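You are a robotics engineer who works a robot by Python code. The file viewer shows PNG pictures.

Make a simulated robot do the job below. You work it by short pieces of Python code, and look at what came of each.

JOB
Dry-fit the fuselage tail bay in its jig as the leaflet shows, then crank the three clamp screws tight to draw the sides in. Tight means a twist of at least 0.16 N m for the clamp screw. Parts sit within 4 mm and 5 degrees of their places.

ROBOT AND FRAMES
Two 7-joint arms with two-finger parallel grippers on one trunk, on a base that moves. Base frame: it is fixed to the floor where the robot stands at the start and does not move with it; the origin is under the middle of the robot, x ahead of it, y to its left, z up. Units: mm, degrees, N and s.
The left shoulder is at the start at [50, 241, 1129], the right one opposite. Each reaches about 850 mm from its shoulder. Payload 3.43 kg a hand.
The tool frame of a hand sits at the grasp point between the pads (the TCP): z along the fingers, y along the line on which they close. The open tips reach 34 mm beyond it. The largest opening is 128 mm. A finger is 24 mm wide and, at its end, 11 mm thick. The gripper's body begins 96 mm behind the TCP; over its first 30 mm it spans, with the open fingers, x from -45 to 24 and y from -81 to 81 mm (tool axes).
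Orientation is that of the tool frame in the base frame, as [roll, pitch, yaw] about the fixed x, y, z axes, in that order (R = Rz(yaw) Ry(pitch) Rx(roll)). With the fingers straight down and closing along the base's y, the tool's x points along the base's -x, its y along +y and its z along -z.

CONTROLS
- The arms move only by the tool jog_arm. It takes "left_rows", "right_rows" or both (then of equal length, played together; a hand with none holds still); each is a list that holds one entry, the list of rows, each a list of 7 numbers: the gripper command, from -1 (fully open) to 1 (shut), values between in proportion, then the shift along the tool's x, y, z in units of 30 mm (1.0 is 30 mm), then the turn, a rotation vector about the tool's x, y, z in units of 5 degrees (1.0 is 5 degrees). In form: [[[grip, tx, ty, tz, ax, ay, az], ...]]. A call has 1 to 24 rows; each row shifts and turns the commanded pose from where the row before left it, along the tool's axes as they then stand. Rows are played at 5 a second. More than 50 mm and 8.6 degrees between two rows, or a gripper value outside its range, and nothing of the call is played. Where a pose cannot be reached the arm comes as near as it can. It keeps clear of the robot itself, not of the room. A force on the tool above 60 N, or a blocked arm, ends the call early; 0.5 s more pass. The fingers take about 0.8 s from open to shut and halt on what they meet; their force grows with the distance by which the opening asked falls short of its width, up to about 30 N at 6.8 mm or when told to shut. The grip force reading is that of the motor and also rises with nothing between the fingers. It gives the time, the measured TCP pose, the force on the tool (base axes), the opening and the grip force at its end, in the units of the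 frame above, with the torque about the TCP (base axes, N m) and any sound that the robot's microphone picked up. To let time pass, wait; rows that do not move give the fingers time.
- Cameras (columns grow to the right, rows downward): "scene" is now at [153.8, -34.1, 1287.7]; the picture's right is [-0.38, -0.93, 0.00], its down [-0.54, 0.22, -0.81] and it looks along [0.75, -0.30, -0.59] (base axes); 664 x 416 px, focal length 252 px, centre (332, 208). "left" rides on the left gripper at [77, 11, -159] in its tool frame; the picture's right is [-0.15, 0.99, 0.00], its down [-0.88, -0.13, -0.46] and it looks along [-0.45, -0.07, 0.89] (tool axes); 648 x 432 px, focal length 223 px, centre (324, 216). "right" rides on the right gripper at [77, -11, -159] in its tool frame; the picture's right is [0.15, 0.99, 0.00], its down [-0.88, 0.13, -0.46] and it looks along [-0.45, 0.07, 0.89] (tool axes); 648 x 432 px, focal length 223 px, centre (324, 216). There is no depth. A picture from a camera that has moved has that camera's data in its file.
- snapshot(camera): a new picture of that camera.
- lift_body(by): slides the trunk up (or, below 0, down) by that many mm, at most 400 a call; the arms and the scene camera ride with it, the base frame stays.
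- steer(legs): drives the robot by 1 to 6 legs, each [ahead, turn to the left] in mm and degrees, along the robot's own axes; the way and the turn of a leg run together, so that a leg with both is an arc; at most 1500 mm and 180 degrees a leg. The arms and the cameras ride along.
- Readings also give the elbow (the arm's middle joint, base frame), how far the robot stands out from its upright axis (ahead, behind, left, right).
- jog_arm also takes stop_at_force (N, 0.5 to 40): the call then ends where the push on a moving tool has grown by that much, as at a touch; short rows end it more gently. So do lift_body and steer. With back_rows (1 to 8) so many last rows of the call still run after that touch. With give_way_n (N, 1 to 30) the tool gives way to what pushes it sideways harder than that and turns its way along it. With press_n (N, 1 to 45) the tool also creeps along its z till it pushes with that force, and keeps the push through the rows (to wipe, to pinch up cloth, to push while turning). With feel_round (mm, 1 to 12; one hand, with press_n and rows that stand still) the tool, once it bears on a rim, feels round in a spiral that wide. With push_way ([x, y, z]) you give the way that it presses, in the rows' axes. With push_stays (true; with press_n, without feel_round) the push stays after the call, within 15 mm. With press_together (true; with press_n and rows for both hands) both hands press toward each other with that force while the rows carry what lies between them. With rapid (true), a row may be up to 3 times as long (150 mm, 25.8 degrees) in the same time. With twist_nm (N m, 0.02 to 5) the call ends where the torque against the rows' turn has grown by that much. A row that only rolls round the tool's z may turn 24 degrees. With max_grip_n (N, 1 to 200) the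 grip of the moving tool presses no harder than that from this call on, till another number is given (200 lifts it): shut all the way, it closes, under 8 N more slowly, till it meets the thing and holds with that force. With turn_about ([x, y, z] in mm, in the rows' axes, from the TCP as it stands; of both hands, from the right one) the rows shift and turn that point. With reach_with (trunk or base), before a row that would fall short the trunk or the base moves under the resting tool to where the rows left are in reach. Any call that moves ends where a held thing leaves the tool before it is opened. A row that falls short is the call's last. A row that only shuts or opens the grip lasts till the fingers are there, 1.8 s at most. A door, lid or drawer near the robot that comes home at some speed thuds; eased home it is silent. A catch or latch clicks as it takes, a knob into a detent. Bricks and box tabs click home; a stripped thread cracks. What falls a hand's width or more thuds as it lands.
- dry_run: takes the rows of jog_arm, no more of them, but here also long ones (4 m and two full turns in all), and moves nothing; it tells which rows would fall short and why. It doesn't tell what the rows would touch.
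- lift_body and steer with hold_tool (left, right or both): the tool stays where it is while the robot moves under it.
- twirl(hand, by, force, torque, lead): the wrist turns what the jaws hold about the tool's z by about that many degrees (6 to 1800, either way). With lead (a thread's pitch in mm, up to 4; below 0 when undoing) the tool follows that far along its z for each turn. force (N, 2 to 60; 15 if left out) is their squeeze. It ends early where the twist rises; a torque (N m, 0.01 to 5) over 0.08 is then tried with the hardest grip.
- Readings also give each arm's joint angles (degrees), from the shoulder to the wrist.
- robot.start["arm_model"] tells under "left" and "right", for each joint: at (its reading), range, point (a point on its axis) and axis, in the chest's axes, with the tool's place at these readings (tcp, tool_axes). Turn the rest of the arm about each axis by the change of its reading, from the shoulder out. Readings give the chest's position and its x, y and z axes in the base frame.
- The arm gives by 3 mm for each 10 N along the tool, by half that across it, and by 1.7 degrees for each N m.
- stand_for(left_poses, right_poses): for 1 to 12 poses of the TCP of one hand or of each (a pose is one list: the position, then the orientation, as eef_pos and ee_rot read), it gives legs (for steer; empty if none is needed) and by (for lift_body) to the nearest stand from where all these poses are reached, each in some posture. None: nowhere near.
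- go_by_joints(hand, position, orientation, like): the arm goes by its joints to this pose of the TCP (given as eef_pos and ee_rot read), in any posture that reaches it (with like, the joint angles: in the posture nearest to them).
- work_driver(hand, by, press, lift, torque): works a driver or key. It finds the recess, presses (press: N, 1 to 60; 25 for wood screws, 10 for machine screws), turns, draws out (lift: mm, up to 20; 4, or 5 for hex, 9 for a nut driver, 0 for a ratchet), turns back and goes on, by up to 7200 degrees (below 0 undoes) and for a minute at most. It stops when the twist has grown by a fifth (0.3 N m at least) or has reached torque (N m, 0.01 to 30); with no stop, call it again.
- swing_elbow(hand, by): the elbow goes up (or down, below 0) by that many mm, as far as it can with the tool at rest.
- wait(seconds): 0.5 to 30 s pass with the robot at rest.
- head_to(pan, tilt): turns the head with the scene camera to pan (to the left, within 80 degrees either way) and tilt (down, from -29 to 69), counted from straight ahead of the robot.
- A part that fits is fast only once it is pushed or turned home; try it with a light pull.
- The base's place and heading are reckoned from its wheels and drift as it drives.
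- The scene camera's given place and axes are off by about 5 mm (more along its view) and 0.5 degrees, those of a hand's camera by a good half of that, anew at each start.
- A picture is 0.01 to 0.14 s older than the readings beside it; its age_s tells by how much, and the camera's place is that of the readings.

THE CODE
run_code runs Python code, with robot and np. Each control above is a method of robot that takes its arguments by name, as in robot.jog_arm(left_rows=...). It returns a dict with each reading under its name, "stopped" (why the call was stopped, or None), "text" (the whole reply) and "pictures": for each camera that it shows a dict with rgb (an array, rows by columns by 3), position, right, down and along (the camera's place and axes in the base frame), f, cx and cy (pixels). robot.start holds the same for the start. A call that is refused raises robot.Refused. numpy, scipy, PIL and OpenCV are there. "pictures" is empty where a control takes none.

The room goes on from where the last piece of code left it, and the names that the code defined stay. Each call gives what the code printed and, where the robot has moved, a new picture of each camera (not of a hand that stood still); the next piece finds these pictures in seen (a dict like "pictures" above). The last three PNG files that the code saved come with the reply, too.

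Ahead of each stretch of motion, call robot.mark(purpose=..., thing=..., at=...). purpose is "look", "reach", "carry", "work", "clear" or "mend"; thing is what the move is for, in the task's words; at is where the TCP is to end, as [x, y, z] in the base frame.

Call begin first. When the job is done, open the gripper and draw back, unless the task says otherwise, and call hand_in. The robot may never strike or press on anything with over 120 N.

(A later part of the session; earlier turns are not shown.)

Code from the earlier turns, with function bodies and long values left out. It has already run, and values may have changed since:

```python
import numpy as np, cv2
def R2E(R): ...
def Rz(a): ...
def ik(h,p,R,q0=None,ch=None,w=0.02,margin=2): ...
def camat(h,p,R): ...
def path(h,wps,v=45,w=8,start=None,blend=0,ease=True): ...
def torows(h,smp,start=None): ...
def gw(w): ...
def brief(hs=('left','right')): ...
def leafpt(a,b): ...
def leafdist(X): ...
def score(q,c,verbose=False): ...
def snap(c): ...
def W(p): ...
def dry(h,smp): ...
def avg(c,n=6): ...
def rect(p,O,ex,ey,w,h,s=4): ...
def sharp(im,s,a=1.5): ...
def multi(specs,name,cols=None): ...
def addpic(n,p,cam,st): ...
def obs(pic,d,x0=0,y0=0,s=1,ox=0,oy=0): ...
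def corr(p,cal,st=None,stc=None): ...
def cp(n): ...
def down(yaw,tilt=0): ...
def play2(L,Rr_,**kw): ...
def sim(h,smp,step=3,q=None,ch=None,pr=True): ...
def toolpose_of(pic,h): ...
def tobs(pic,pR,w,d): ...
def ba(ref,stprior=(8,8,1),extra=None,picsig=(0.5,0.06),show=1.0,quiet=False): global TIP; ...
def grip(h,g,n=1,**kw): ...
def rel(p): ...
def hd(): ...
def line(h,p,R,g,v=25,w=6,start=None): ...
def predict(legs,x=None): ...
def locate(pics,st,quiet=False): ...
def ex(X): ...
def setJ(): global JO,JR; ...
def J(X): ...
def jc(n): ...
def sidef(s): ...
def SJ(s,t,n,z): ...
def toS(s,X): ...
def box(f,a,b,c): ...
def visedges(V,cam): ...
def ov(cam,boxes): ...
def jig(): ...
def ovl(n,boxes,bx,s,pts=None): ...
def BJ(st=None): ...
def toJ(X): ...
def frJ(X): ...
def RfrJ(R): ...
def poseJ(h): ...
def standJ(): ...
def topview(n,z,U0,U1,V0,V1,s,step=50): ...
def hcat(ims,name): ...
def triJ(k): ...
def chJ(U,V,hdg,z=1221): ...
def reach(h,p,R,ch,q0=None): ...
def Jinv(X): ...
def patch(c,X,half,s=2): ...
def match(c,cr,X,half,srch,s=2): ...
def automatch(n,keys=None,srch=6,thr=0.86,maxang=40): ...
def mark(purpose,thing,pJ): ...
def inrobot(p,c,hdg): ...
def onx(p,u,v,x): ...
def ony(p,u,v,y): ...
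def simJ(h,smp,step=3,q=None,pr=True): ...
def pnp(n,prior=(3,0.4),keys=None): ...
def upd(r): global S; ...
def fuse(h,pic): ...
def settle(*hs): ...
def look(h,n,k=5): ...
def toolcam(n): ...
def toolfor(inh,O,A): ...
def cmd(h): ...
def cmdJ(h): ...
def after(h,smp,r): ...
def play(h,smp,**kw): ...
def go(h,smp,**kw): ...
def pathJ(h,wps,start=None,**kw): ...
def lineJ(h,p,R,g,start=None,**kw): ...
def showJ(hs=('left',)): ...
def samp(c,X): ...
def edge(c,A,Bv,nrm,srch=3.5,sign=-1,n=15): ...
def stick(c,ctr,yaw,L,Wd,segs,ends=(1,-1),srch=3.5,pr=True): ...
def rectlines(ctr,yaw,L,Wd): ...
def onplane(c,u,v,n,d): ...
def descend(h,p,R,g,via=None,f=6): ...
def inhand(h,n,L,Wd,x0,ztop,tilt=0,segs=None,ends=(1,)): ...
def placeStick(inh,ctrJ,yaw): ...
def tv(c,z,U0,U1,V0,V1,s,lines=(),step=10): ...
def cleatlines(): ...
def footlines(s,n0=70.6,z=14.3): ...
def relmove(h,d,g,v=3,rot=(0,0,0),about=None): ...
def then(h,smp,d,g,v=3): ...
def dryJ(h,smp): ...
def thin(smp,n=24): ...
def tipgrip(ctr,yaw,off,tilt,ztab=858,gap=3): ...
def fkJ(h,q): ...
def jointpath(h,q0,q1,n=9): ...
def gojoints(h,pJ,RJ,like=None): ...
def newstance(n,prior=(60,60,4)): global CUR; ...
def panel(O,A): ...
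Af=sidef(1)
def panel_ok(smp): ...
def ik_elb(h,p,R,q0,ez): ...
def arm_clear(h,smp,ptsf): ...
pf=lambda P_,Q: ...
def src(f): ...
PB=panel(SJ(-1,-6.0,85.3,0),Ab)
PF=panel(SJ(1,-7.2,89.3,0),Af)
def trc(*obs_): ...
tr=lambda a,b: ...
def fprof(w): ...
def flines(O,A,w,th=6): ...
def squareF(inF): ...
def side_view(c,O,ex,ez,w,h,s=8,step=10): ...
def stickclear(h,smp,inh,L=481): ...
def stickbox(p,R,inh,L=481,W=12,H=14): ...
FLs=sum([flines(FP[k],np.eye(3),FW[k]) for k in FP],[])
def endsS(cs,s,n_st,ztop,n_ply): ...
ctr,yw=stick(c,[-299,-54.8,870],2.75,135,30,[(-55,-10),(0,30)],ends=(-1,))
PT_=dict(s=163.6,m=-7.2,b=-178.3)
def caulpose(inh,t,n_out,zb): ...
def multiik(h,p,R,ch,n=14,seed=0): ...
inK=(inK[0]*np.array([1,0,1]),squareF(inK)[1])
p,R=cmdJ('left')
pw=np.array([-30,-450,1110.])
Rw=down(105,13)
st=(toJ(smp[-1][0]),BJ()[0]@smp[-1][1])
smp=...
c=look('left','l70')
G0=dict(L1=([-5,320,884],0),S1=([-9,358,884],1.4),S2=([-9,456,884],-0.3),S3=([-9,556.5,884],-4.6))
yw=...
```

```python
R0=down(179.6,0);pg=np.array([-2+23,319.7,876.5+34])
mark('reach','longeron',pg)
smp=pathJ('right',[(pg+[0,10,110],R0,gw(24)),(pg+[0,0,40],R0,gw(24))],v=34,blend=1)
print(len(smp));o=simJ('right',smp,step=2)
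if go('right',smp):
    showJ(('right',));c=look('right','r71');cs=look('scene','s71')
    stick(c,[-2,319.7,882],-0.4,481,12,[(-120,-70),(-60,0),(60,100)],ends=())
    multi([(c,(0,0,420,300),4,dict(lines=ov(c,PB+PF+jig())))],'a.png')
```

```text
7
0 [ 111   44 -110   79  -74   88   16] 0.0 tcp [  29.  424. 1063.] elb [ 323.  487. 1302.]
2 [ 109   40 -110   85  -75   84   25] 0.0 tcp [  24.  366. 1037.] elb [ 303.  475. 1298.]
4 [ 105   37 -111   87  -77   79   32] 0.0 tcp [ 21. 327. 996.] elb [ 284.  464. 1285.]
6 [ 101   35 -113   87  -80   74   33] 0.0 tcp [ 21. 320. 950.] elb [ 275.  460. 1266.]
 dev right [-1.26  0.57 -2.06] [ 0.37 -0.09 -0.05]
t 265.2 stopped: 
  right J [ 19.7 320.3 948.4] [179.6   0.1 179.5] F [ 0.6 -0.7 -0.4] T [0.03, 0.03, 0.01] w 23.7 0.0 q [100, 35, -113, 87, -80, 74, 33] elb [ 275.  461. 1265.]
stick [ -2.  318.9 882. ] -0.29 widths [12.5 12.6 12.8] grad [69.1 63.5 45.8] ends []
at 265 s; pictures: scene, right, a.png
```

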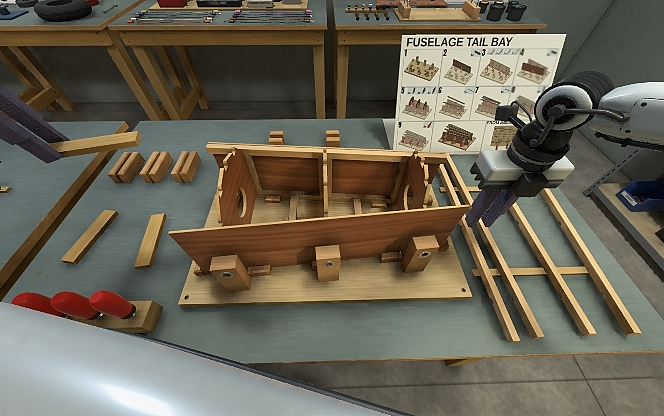

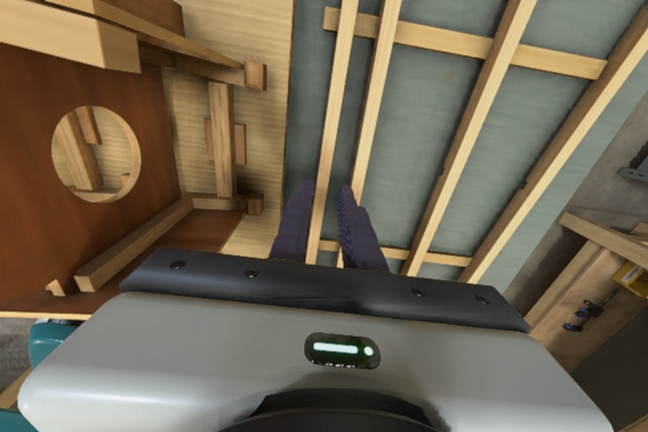

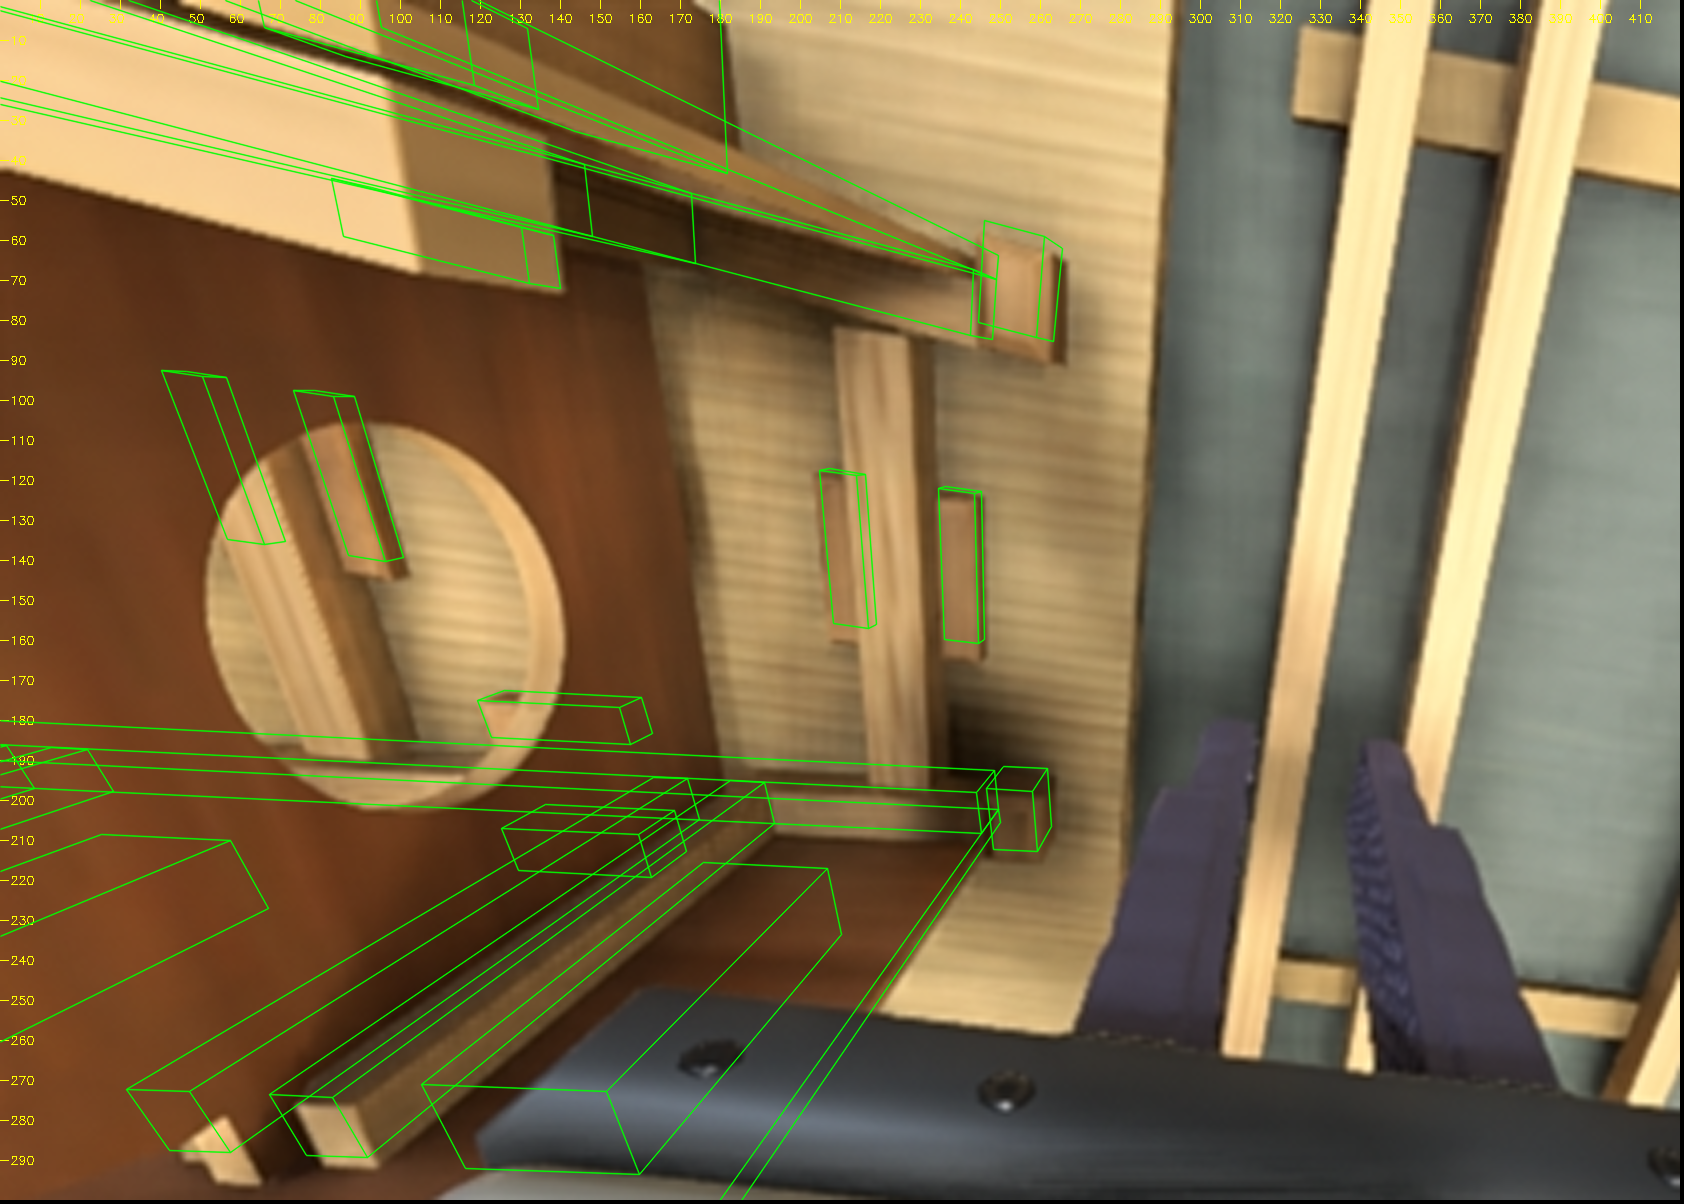

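```python
pg=np.array([21.5,318.4,910.5])
smp=lineJ('right',pg+[0.5,0,1.2],down(179.7,0),gw(24),v=10)
smp+=[smp[-1]]
go('right',smp);showJ(('right',));settle('right');p,R=poseJ('right')
dz=910.5-p[2];print('dz',dz)
smp=relmove('right',[0,0,dz if abs(dz)>0.5 else 0],gw(24),v=3) if abs(dz)>0.5 else []
if smp:
    smp=[(smp[-1][0],smp[-1][1],1)]*4
    go('right',smp)
else: grip('right',1)
showJ(('right',))
c=look('right','r72');p,R=poseJ('right');print(p)
stick(c,[-2,319.,882],-0.4,481,12,[(-100,-60),(-50,0)],ends=())
```

```text
dev right [-0.21 -0.92 -1.43] [ 0.38 -0.04 -0.18]
t 266.5 stopped: 
  right J [ 21.8 317.5 910.3] [179.6   0.  179.5] F [-0.1  0.4 -0.5] T [0.01, -0.04, 0.0] w 23.7 0.0 q [96, 34, -114, 86, -83, 70, 34] elb [ 269.  456. 1246.]
dz 0.22536508445114123
t 267.3 stopped: 
  right J [ 21.7 317.4 910.8] [-179.9    0.1  179.6] F [-0.2 -0.2  0.3] T [0.0, -0.02, -0.02] w 10.9 30.0 q [96, 35, -114, 86, -83, 70, 34] elb [ 270.  457. 1246.]
[ 21.9 317.4 911. ]
stick [ -2.  318.5 882. ] -0.35 widths [12.5 12.6] grad [83.7 72.2] ends []
at 267 s; pictures: scene, right
```

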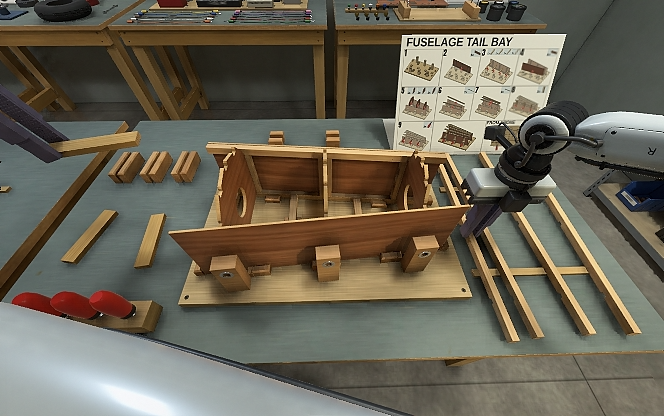

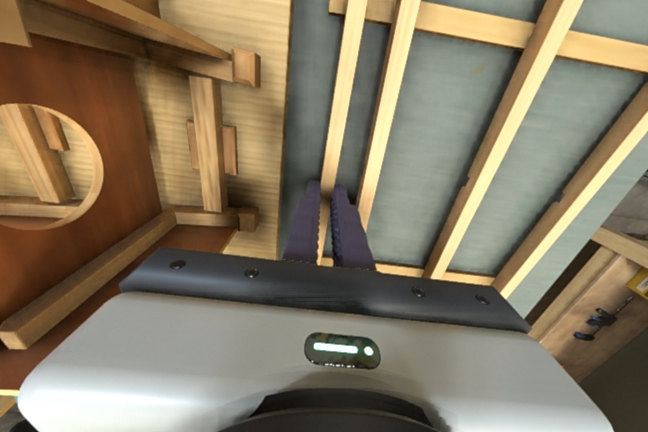

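```python
inL=(np.array([22.5,0,29.0]),down(0,0).T@np.eye(3))
pc,Rc=cmdJ('right')
ph,Rh=placeStick(inL,SJ(1,-7.0,82.0,1038+15-876),275)
pe,_=placeStick(inL,SJ(1,-7.0,82.3,1032-876),275)
print(ph,R2E(Rh))
mark('carry','longeron',pe)
smp=lineJ('right',pc+[0,0,14],Rc,1,v=8);st=(toJ(smp[-1][0]),BJ()[0]@smp[-1][1])
smp+=pathJ('right',[(pc+[0,0,195],Rc,1),(pc+[0,-25,235],down(187),1),(np.array([ph[0],ph[1]+10,1146]),Rh,1),(ph,Rh,1)],v=42,w=7,start=st,blend=0.8)
print(len(smp));o=simJ('right',smp,step=3)
print([round(min(2000,stickclear('right',[s_],inL))) for s_ in smp])
go('right',smp);showJ(('right',))
c=look('right','r73');cs=look('scene','s73');p,R=poseJ('right')
SB=stickbox(p,R,inL,H=15)
print([np.round(toS(1,p+R@(inL[0]+inL[1][:,0]*s_)),1) for s_ in(-240,0,240)])
multi([(c,(220,0,460,290),5,dict(lines=FLs+ov(c,PF+SB)))],'a.png')
multi([(cs,(145,200,240,255),10,dict(lines=ov(cs,PF+SB))),(cs,(390,175,485,230),10,dict(lines=ov(cs,PF+SB))),(cs,(145,200,240,255),10),(cs,(390,175,485,230),10)],'b.png',cols=2)
```

```text
[  70.3   22.6 1082. ] [180.   0. -85.]
23
0 [  97   35 -114   87  -83   71   34] 0.0 tcp [ 22. 318. 918.] elb [ 270.  459. 1250.]
3 [ 104   36 -111   88  -78   78   33] 0.0 tcp [ 22. 318. 989.] elb [ 279.  462. 1282.]
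6 [ 115   34 -105   84  -70   92   31] 0.0 tcp [  22.  311. 1110.] elb [ 288.  451. 1332.]
9 [ 117   29 -101   85  -67   95   18] 0.0 tcp [  29.  253. 1146.] elb [ 272.  427. 1348.]
12 [116  23 -97  87 -66  95   7] 0.0 tcp [  41.  192. 1146.] elb [ 253.  402. 1350.]
15 [115  16 -93  88 -66  94  -5] 0.0 tcp [  52.  131. 1146.] elb [ 232.  370. 1351.]
18 [114   8 -90  86 -67  95 -19] 0.0 tcp [  63.   70. 1146.] elb [ 213.  329. 1350.]
21 [110   1 -91  86 -70  90 -26] 0.0 tcp [  70.   25. 1100.] elb [ 195.  299. 1328.]
22 [108   1 -93  87 -72  88 -25] 0.0 tcp [  70.   23. 1082.] elb [ 192.  298. 1320.]
[2000, 2000, 2000, 2000, 2000, 2000, 2000, 2000, 1103, 1103, 1103, 1103, 1103, 1103, 1103, 1103, 1103, 1103, 1103, 1103, 1091, 1057, 1039]
 dev right [-0.01  1.42  0.53] [-0.31  0.    0.05]
t 272.3 stopped: 
  right J [  70.3   24.  1082.5] [180.   -0.3 -84.9] F [-0.1  0.4 -0.3] T [0.0, 0.0, -0.01] w 10.9 30.0 q [108, 2, -92, 88, -72, 88, -25] elb [ 192.  300. 1319.]
[array([234.3,  81.9, 176.3]), array([ -5.7,  82.1, 177.7]), array([-245.7,   82.3,  179. ])]
at 272 s; pictures: scene, right, a.png, b.png
```

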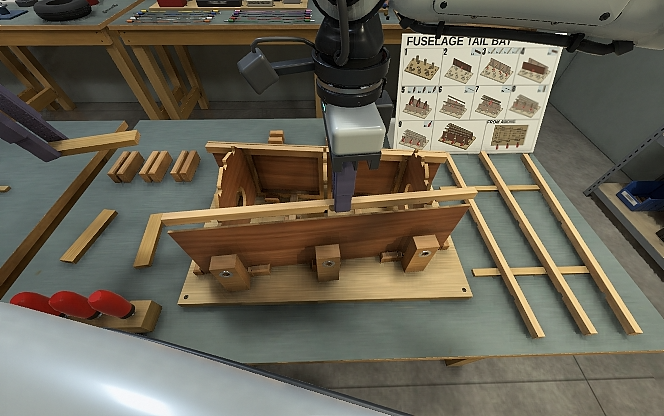

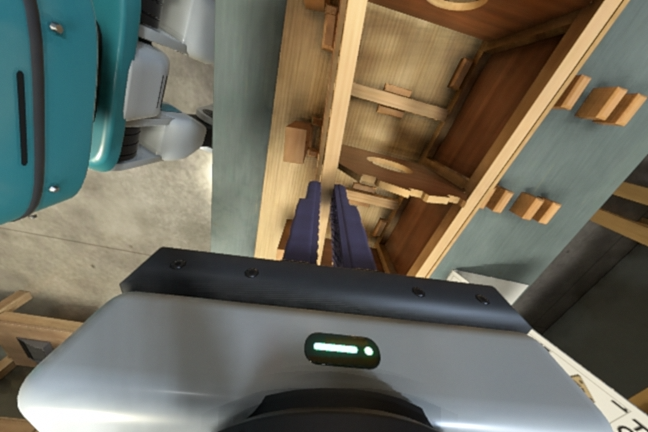

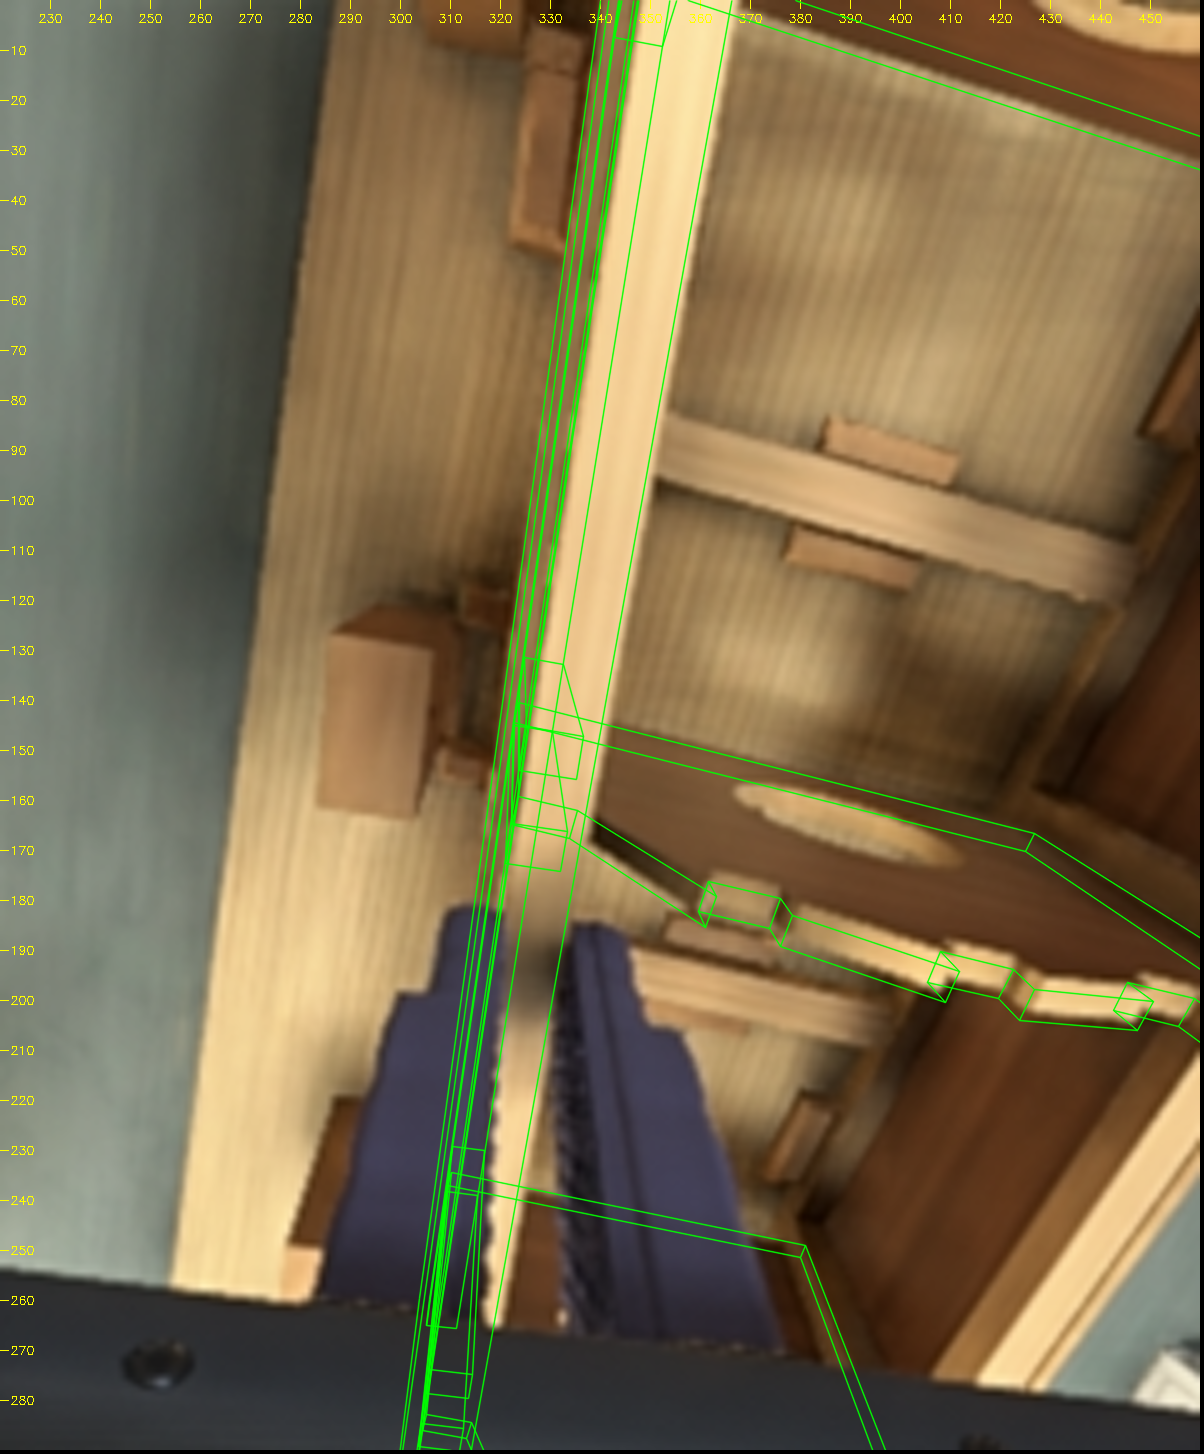

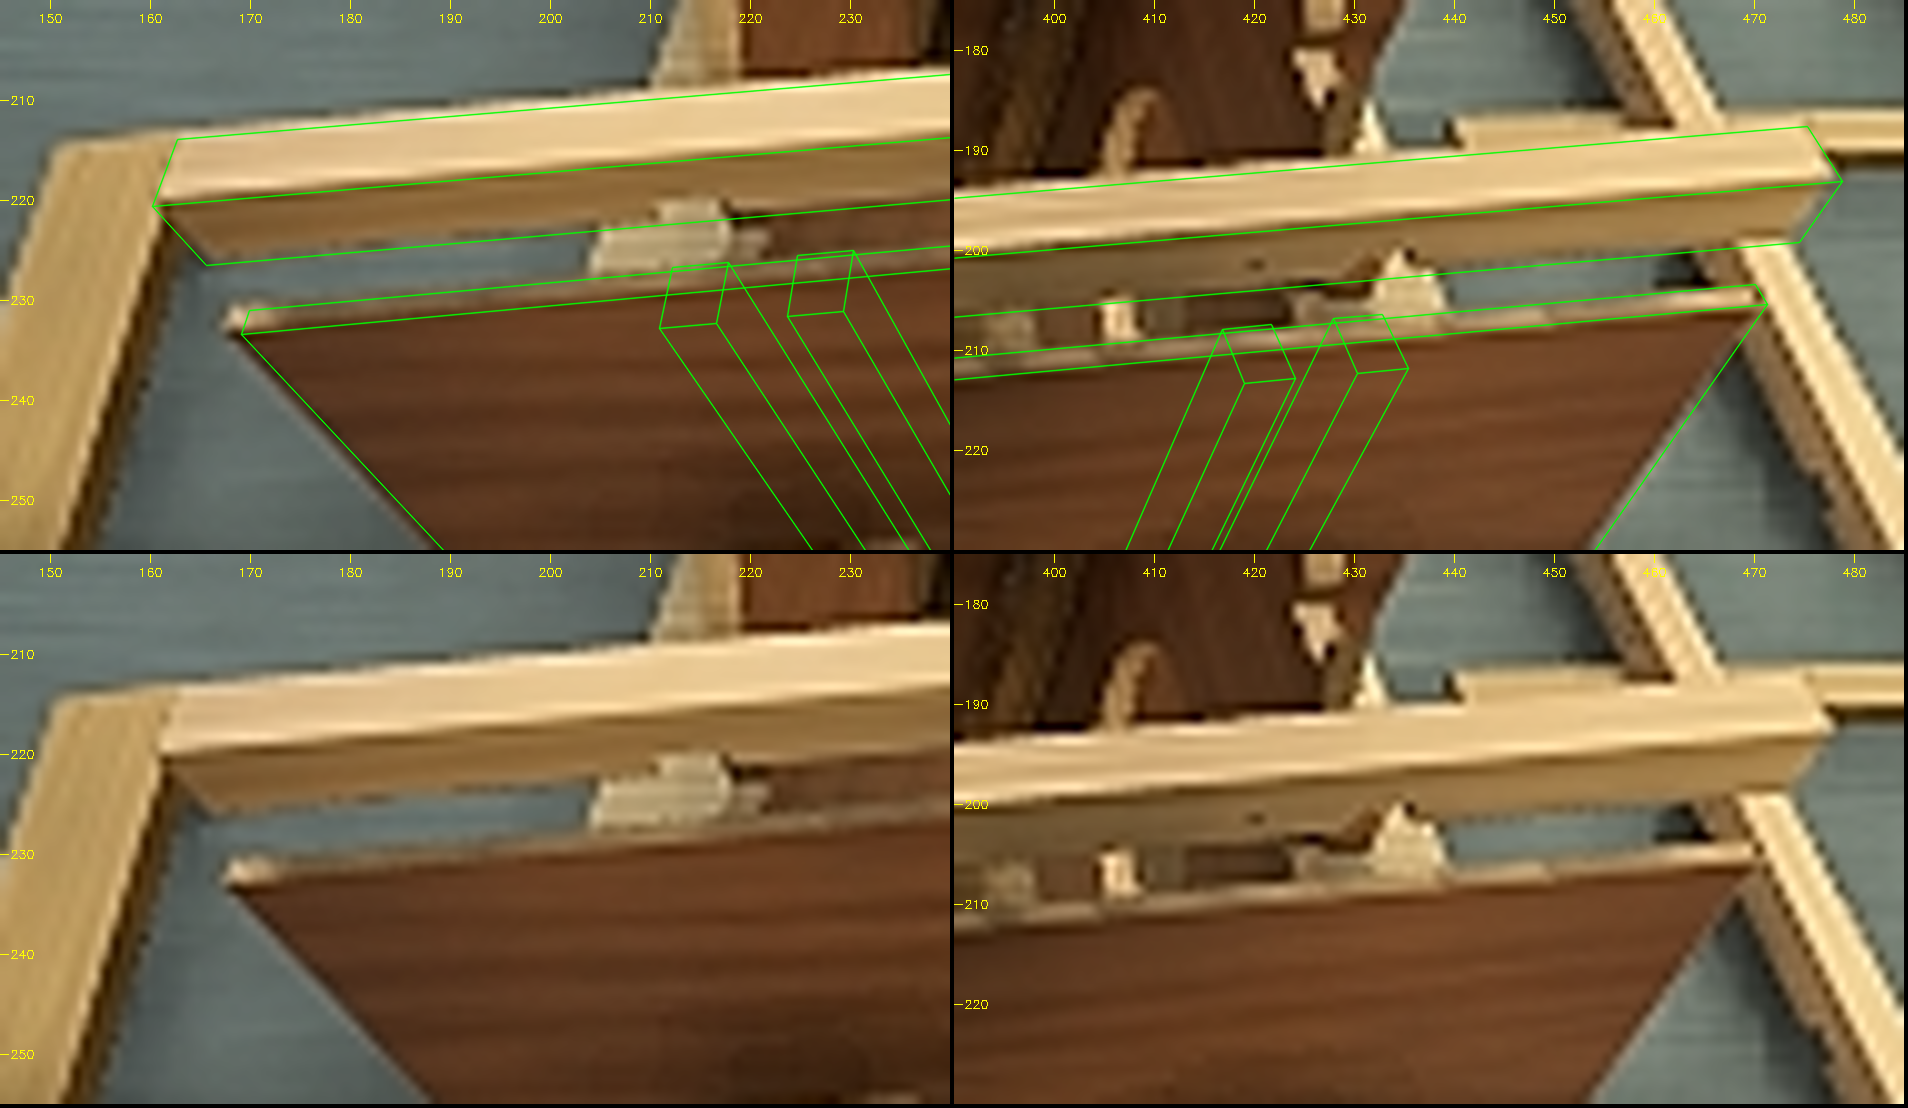

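```python
def prof(c,s,ts,z=150):
    print('    ',' '.join('%3d'%x for x in np.arange(66,100)))
    for t in ts:
        ns=np.arange(66,100,1.)
        g,uv=samp(c,np.array([[SJ(s,t+dt,n,z) for n in ns] for dt in np.linspace(-8,8,9)]))
        print('%4d'%t,' '.join('%3d'%x for x in g.mean(0)))
    print(toS(s,c['position']))
prof(c,1,(-115,-90,-60,-35))
def endsF(cs,ztop,n=82):
    o=[]
    for sg in(-1,1):
        e=edge(cs,SJ(1,-7+sg*240.5,n+6,ztop-2),SJ(1,-7+sg*240.5,n+6,ztop-12),Af[:,0]*sg,srch=8,sign=0)
        e2=edge(cs,SJ(1,-7+sg*240.5,n-4,ztop),SJ(1,-7+sg*240.5,n+4,ztop),Af[:,0]*sg,srch=8,sign=-1)
        o.append((round(-7+sg*(240.5+e[0]),1),round(-7+sg*(240.5+e2[0]),1),round(e[1]),round(e2[1])))
    print(o,'centres',(o[0][0]+o[1][0])/2,(o[0][1]+o[1][1])/2)
endsF(cs,178.5,81)
multi([(cs,(300,185,350,230),20),(c,(310,0,380,130),7)],'a.png')
```

```text
66  67  68  69  70  71  72  73  74  75  76  77  78  79  80  81  82  83  84  85  86  87  88  89  90  91  92  93  94  95  96  97  98  99
-115 130 130 126 125 126 120 143 208 222 221 224 225 223 221 220 221 222 222 222 222 207 139 116 123 124 122 106  70  70  94  99  99 100 103
 -90 121 118 117 116 115 113 140 202 217 215 217 219 218 214 212 214 216 217 216 215 198 145 118 120 120 119 113 109 109 105 106 113 116 113
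 -60 119 116 114 111 106 105 141 198 212 209 210 212 212 209 206 206 209 210 211 210 189 141 122 123 120 117 113  97  86  85  87  90  91  97
 -35 123 125 123 121 122 125 155 199 211 209 209 211 212 210 206 205 206 208 211 213 188 135 120 128 128 125 114  79  55  55  56  53  50  52
[-60.   94.5 368.9]
[(-248.7, -246.3, 17, 17), (233.8, 232.4, 17, 26)] centres -7.449999999999989 -6.950000000000003
at 272 s; pictures: a.png
```

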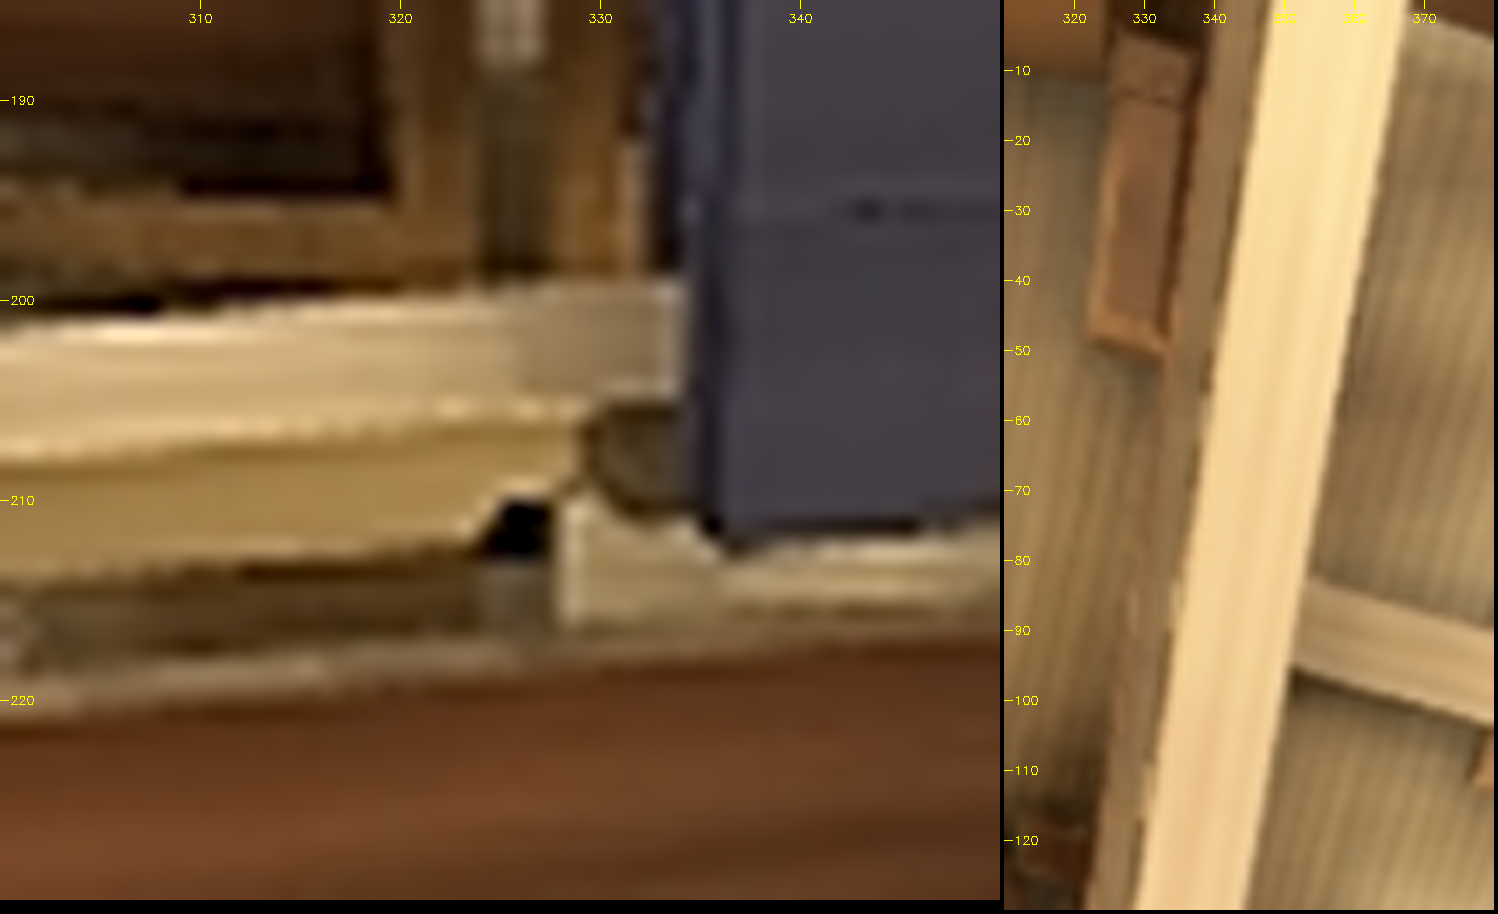

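```python
smp=relmove('right',-Af[:,0]*1.4-Af[:,1]*0.4+np.array([0,0,-6]),1,v=4,rot=(0.2,0,0))
smp=then('right',smp,[0,0,-14.3],1,v=3)
go('right',smp,stop_at_force=5);showJ(('right',))
c=look('right','r74');cs=look('scene','s74');p,R=poseJ('right')
print([np.round(toS(1,p+R@(inL[0]+inL[1][:,0]*s_)),1) for s_ in(-240,0,240)])
prof(c,1,(-115,-90,-60,-35));endsF(cs,158,81)
SB=stickbox(p,R,inL,H=15)
multi([(cs,(155,210,235,250),12,dict(lines=ov(cs,SB))),(cs,(405,185,485,225),12,dict(lines=ov(cs,SB))),(cs,(300,195,360,230),14),(c,(310,0,380,60),8)],'a.png',cols=2)
```

```text
dev right [ 0.03 -0.77  1.32] [-0.44 -0.11 -0.01]
t 274.1 stopped: 
  right J [  70.1   20.9 1063.2] [-179.9   -0.4  -85. ] F [0.2 1.2 0.8] T [-0.24, -0.06, 0.04] w 10.9 30.1 q [107, 1, -95, 88, -73, 86, -25] elb [ 187.  299. 1312.]
[array([231.1,  81.6, 156.8]), array([ -8.9,  81.6, 158.3]), array([-248.9,   81.7,  159.9])]
      66  67  68  69  70  71  72  73  74  75  76  77  78  79  80  81  82  83  84  85  86  87  88  89  90  91  92  93  94  95  96  97  98  99
-115 128 131 128 125 125 122 113 138 213 224 224 226 227 225 222 223 224 224 223 224 209 134 120 124 127 124  94  64  84  96  97  97  98 102
 -90 119 117 114 113 110 110 108 134 203 219 217 219 220 218 214 213 216 217 216 217 195 128 109 112 114 116 115 113 112 110 116 120 117 120
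 -60 118 117 115 115 112 111 111 134 196 214 211 212 214 213 208 206 208 210 211 213 191 136 119 118 116 116 110  91  84  84  89  89  92  99
 -35 121 120 122 119 119 121 120 135 188 210 208 208 211 212 209 205 205 207 210 214 192 133 119 122 121 118  96  62  54  55  52  46  43  48
[-63.   93.6 349.6]
[(-249.4, -253.7, 10, 6), (241.5, 236.2, 16, 62)] centres -3.950000000000003 -8.75
at 274 s; pictures: scene, right, a.png
```

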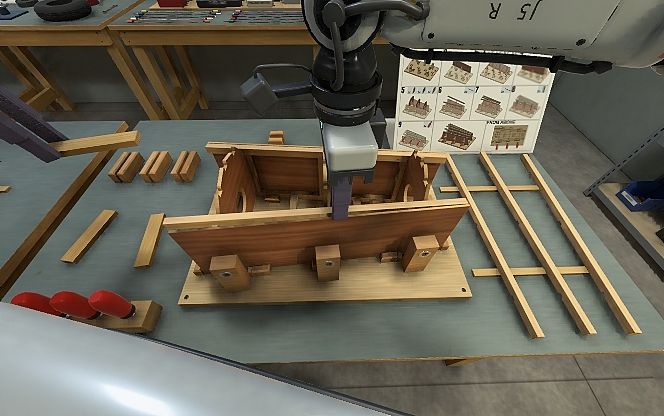

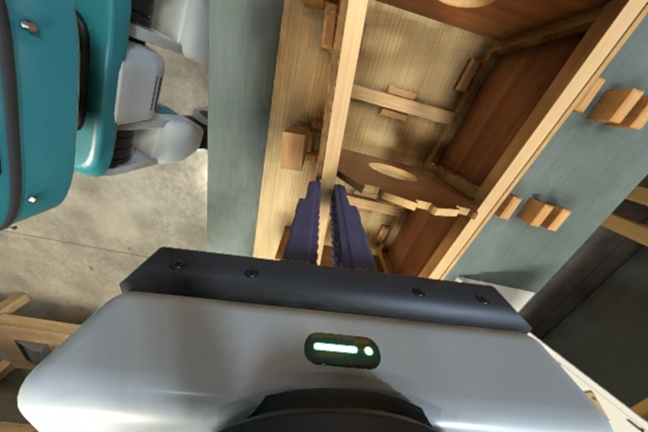

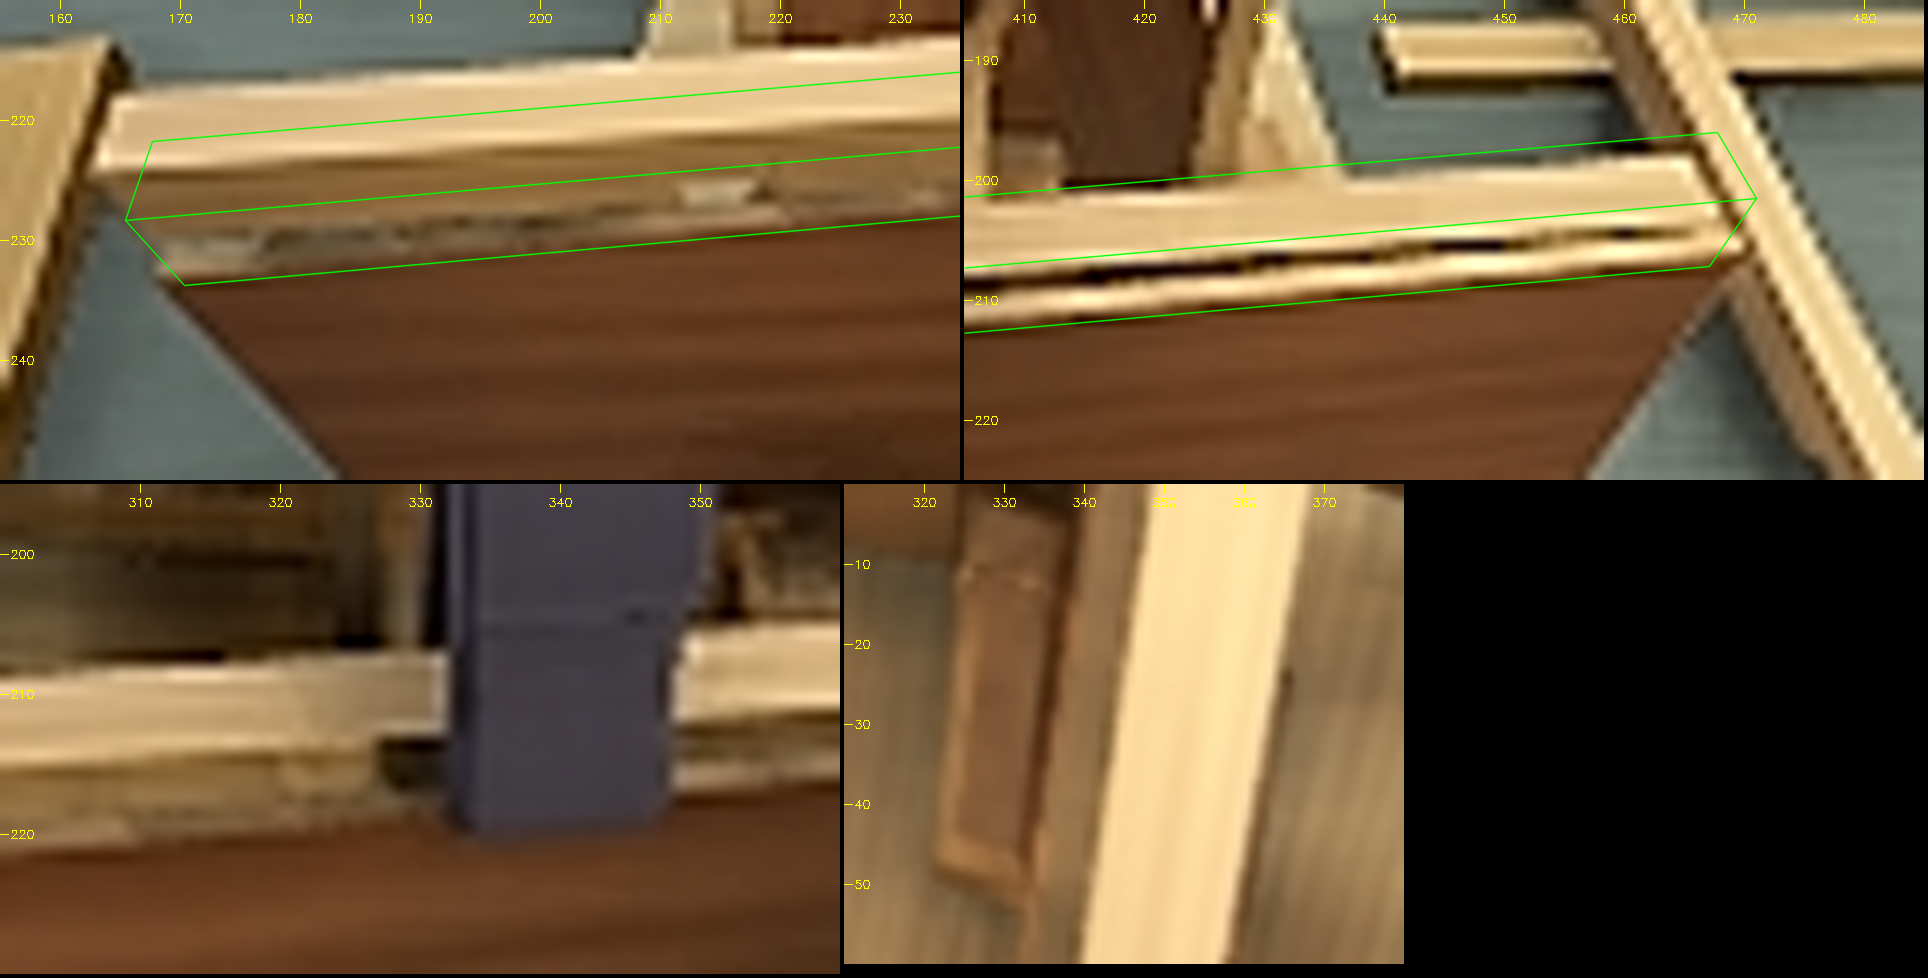

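```python
for nme in('s73','s74'):
    cc=jc(nme);o=[]
    for t in(-235,-200,-120,-60,60,120,200,220):
        z0=178 if nme=='s73' else 158
        a=edge(cc,SJ(1,t-8,75.6,z0),SJ(1,t+8,75.6,z0),[0,0,1],srch=14,sign=-1)
        o.append((t,round(z0+a[0],1),round(a[1])))
    print(nme,o)
multi([(cs,(158,212,228,242),26)],'a.png')
multi([(jc('s73'),(158,212,228,242),26),(jc('s70'),(158,212,228,242),26)],'b.png',cols=1)
cl=look('left','l74');multi([(cl,(260,0,500,70),8)],'c.png')
```

```text
s73 [(-235, 179.8, 35), (-200, 179.7, 45), (-120, 179.3, 49), (-60, 179.3, 51), (60, 178.7, 59), (120, 178.6, 44), (200, 178.3, 23), (220, 181.4, 17)]
s74 [(-235, 169.6, 32), (-200, 168.1, 38), (-120, 165.3, 42), (-60, 162.9, 28), (60, 158.6, 46), (120, 156.4, 39), (200, 153.2, 42), (220, 152.8, 51)]
at 274 s; pictures: a.png, b.png, c.png
```

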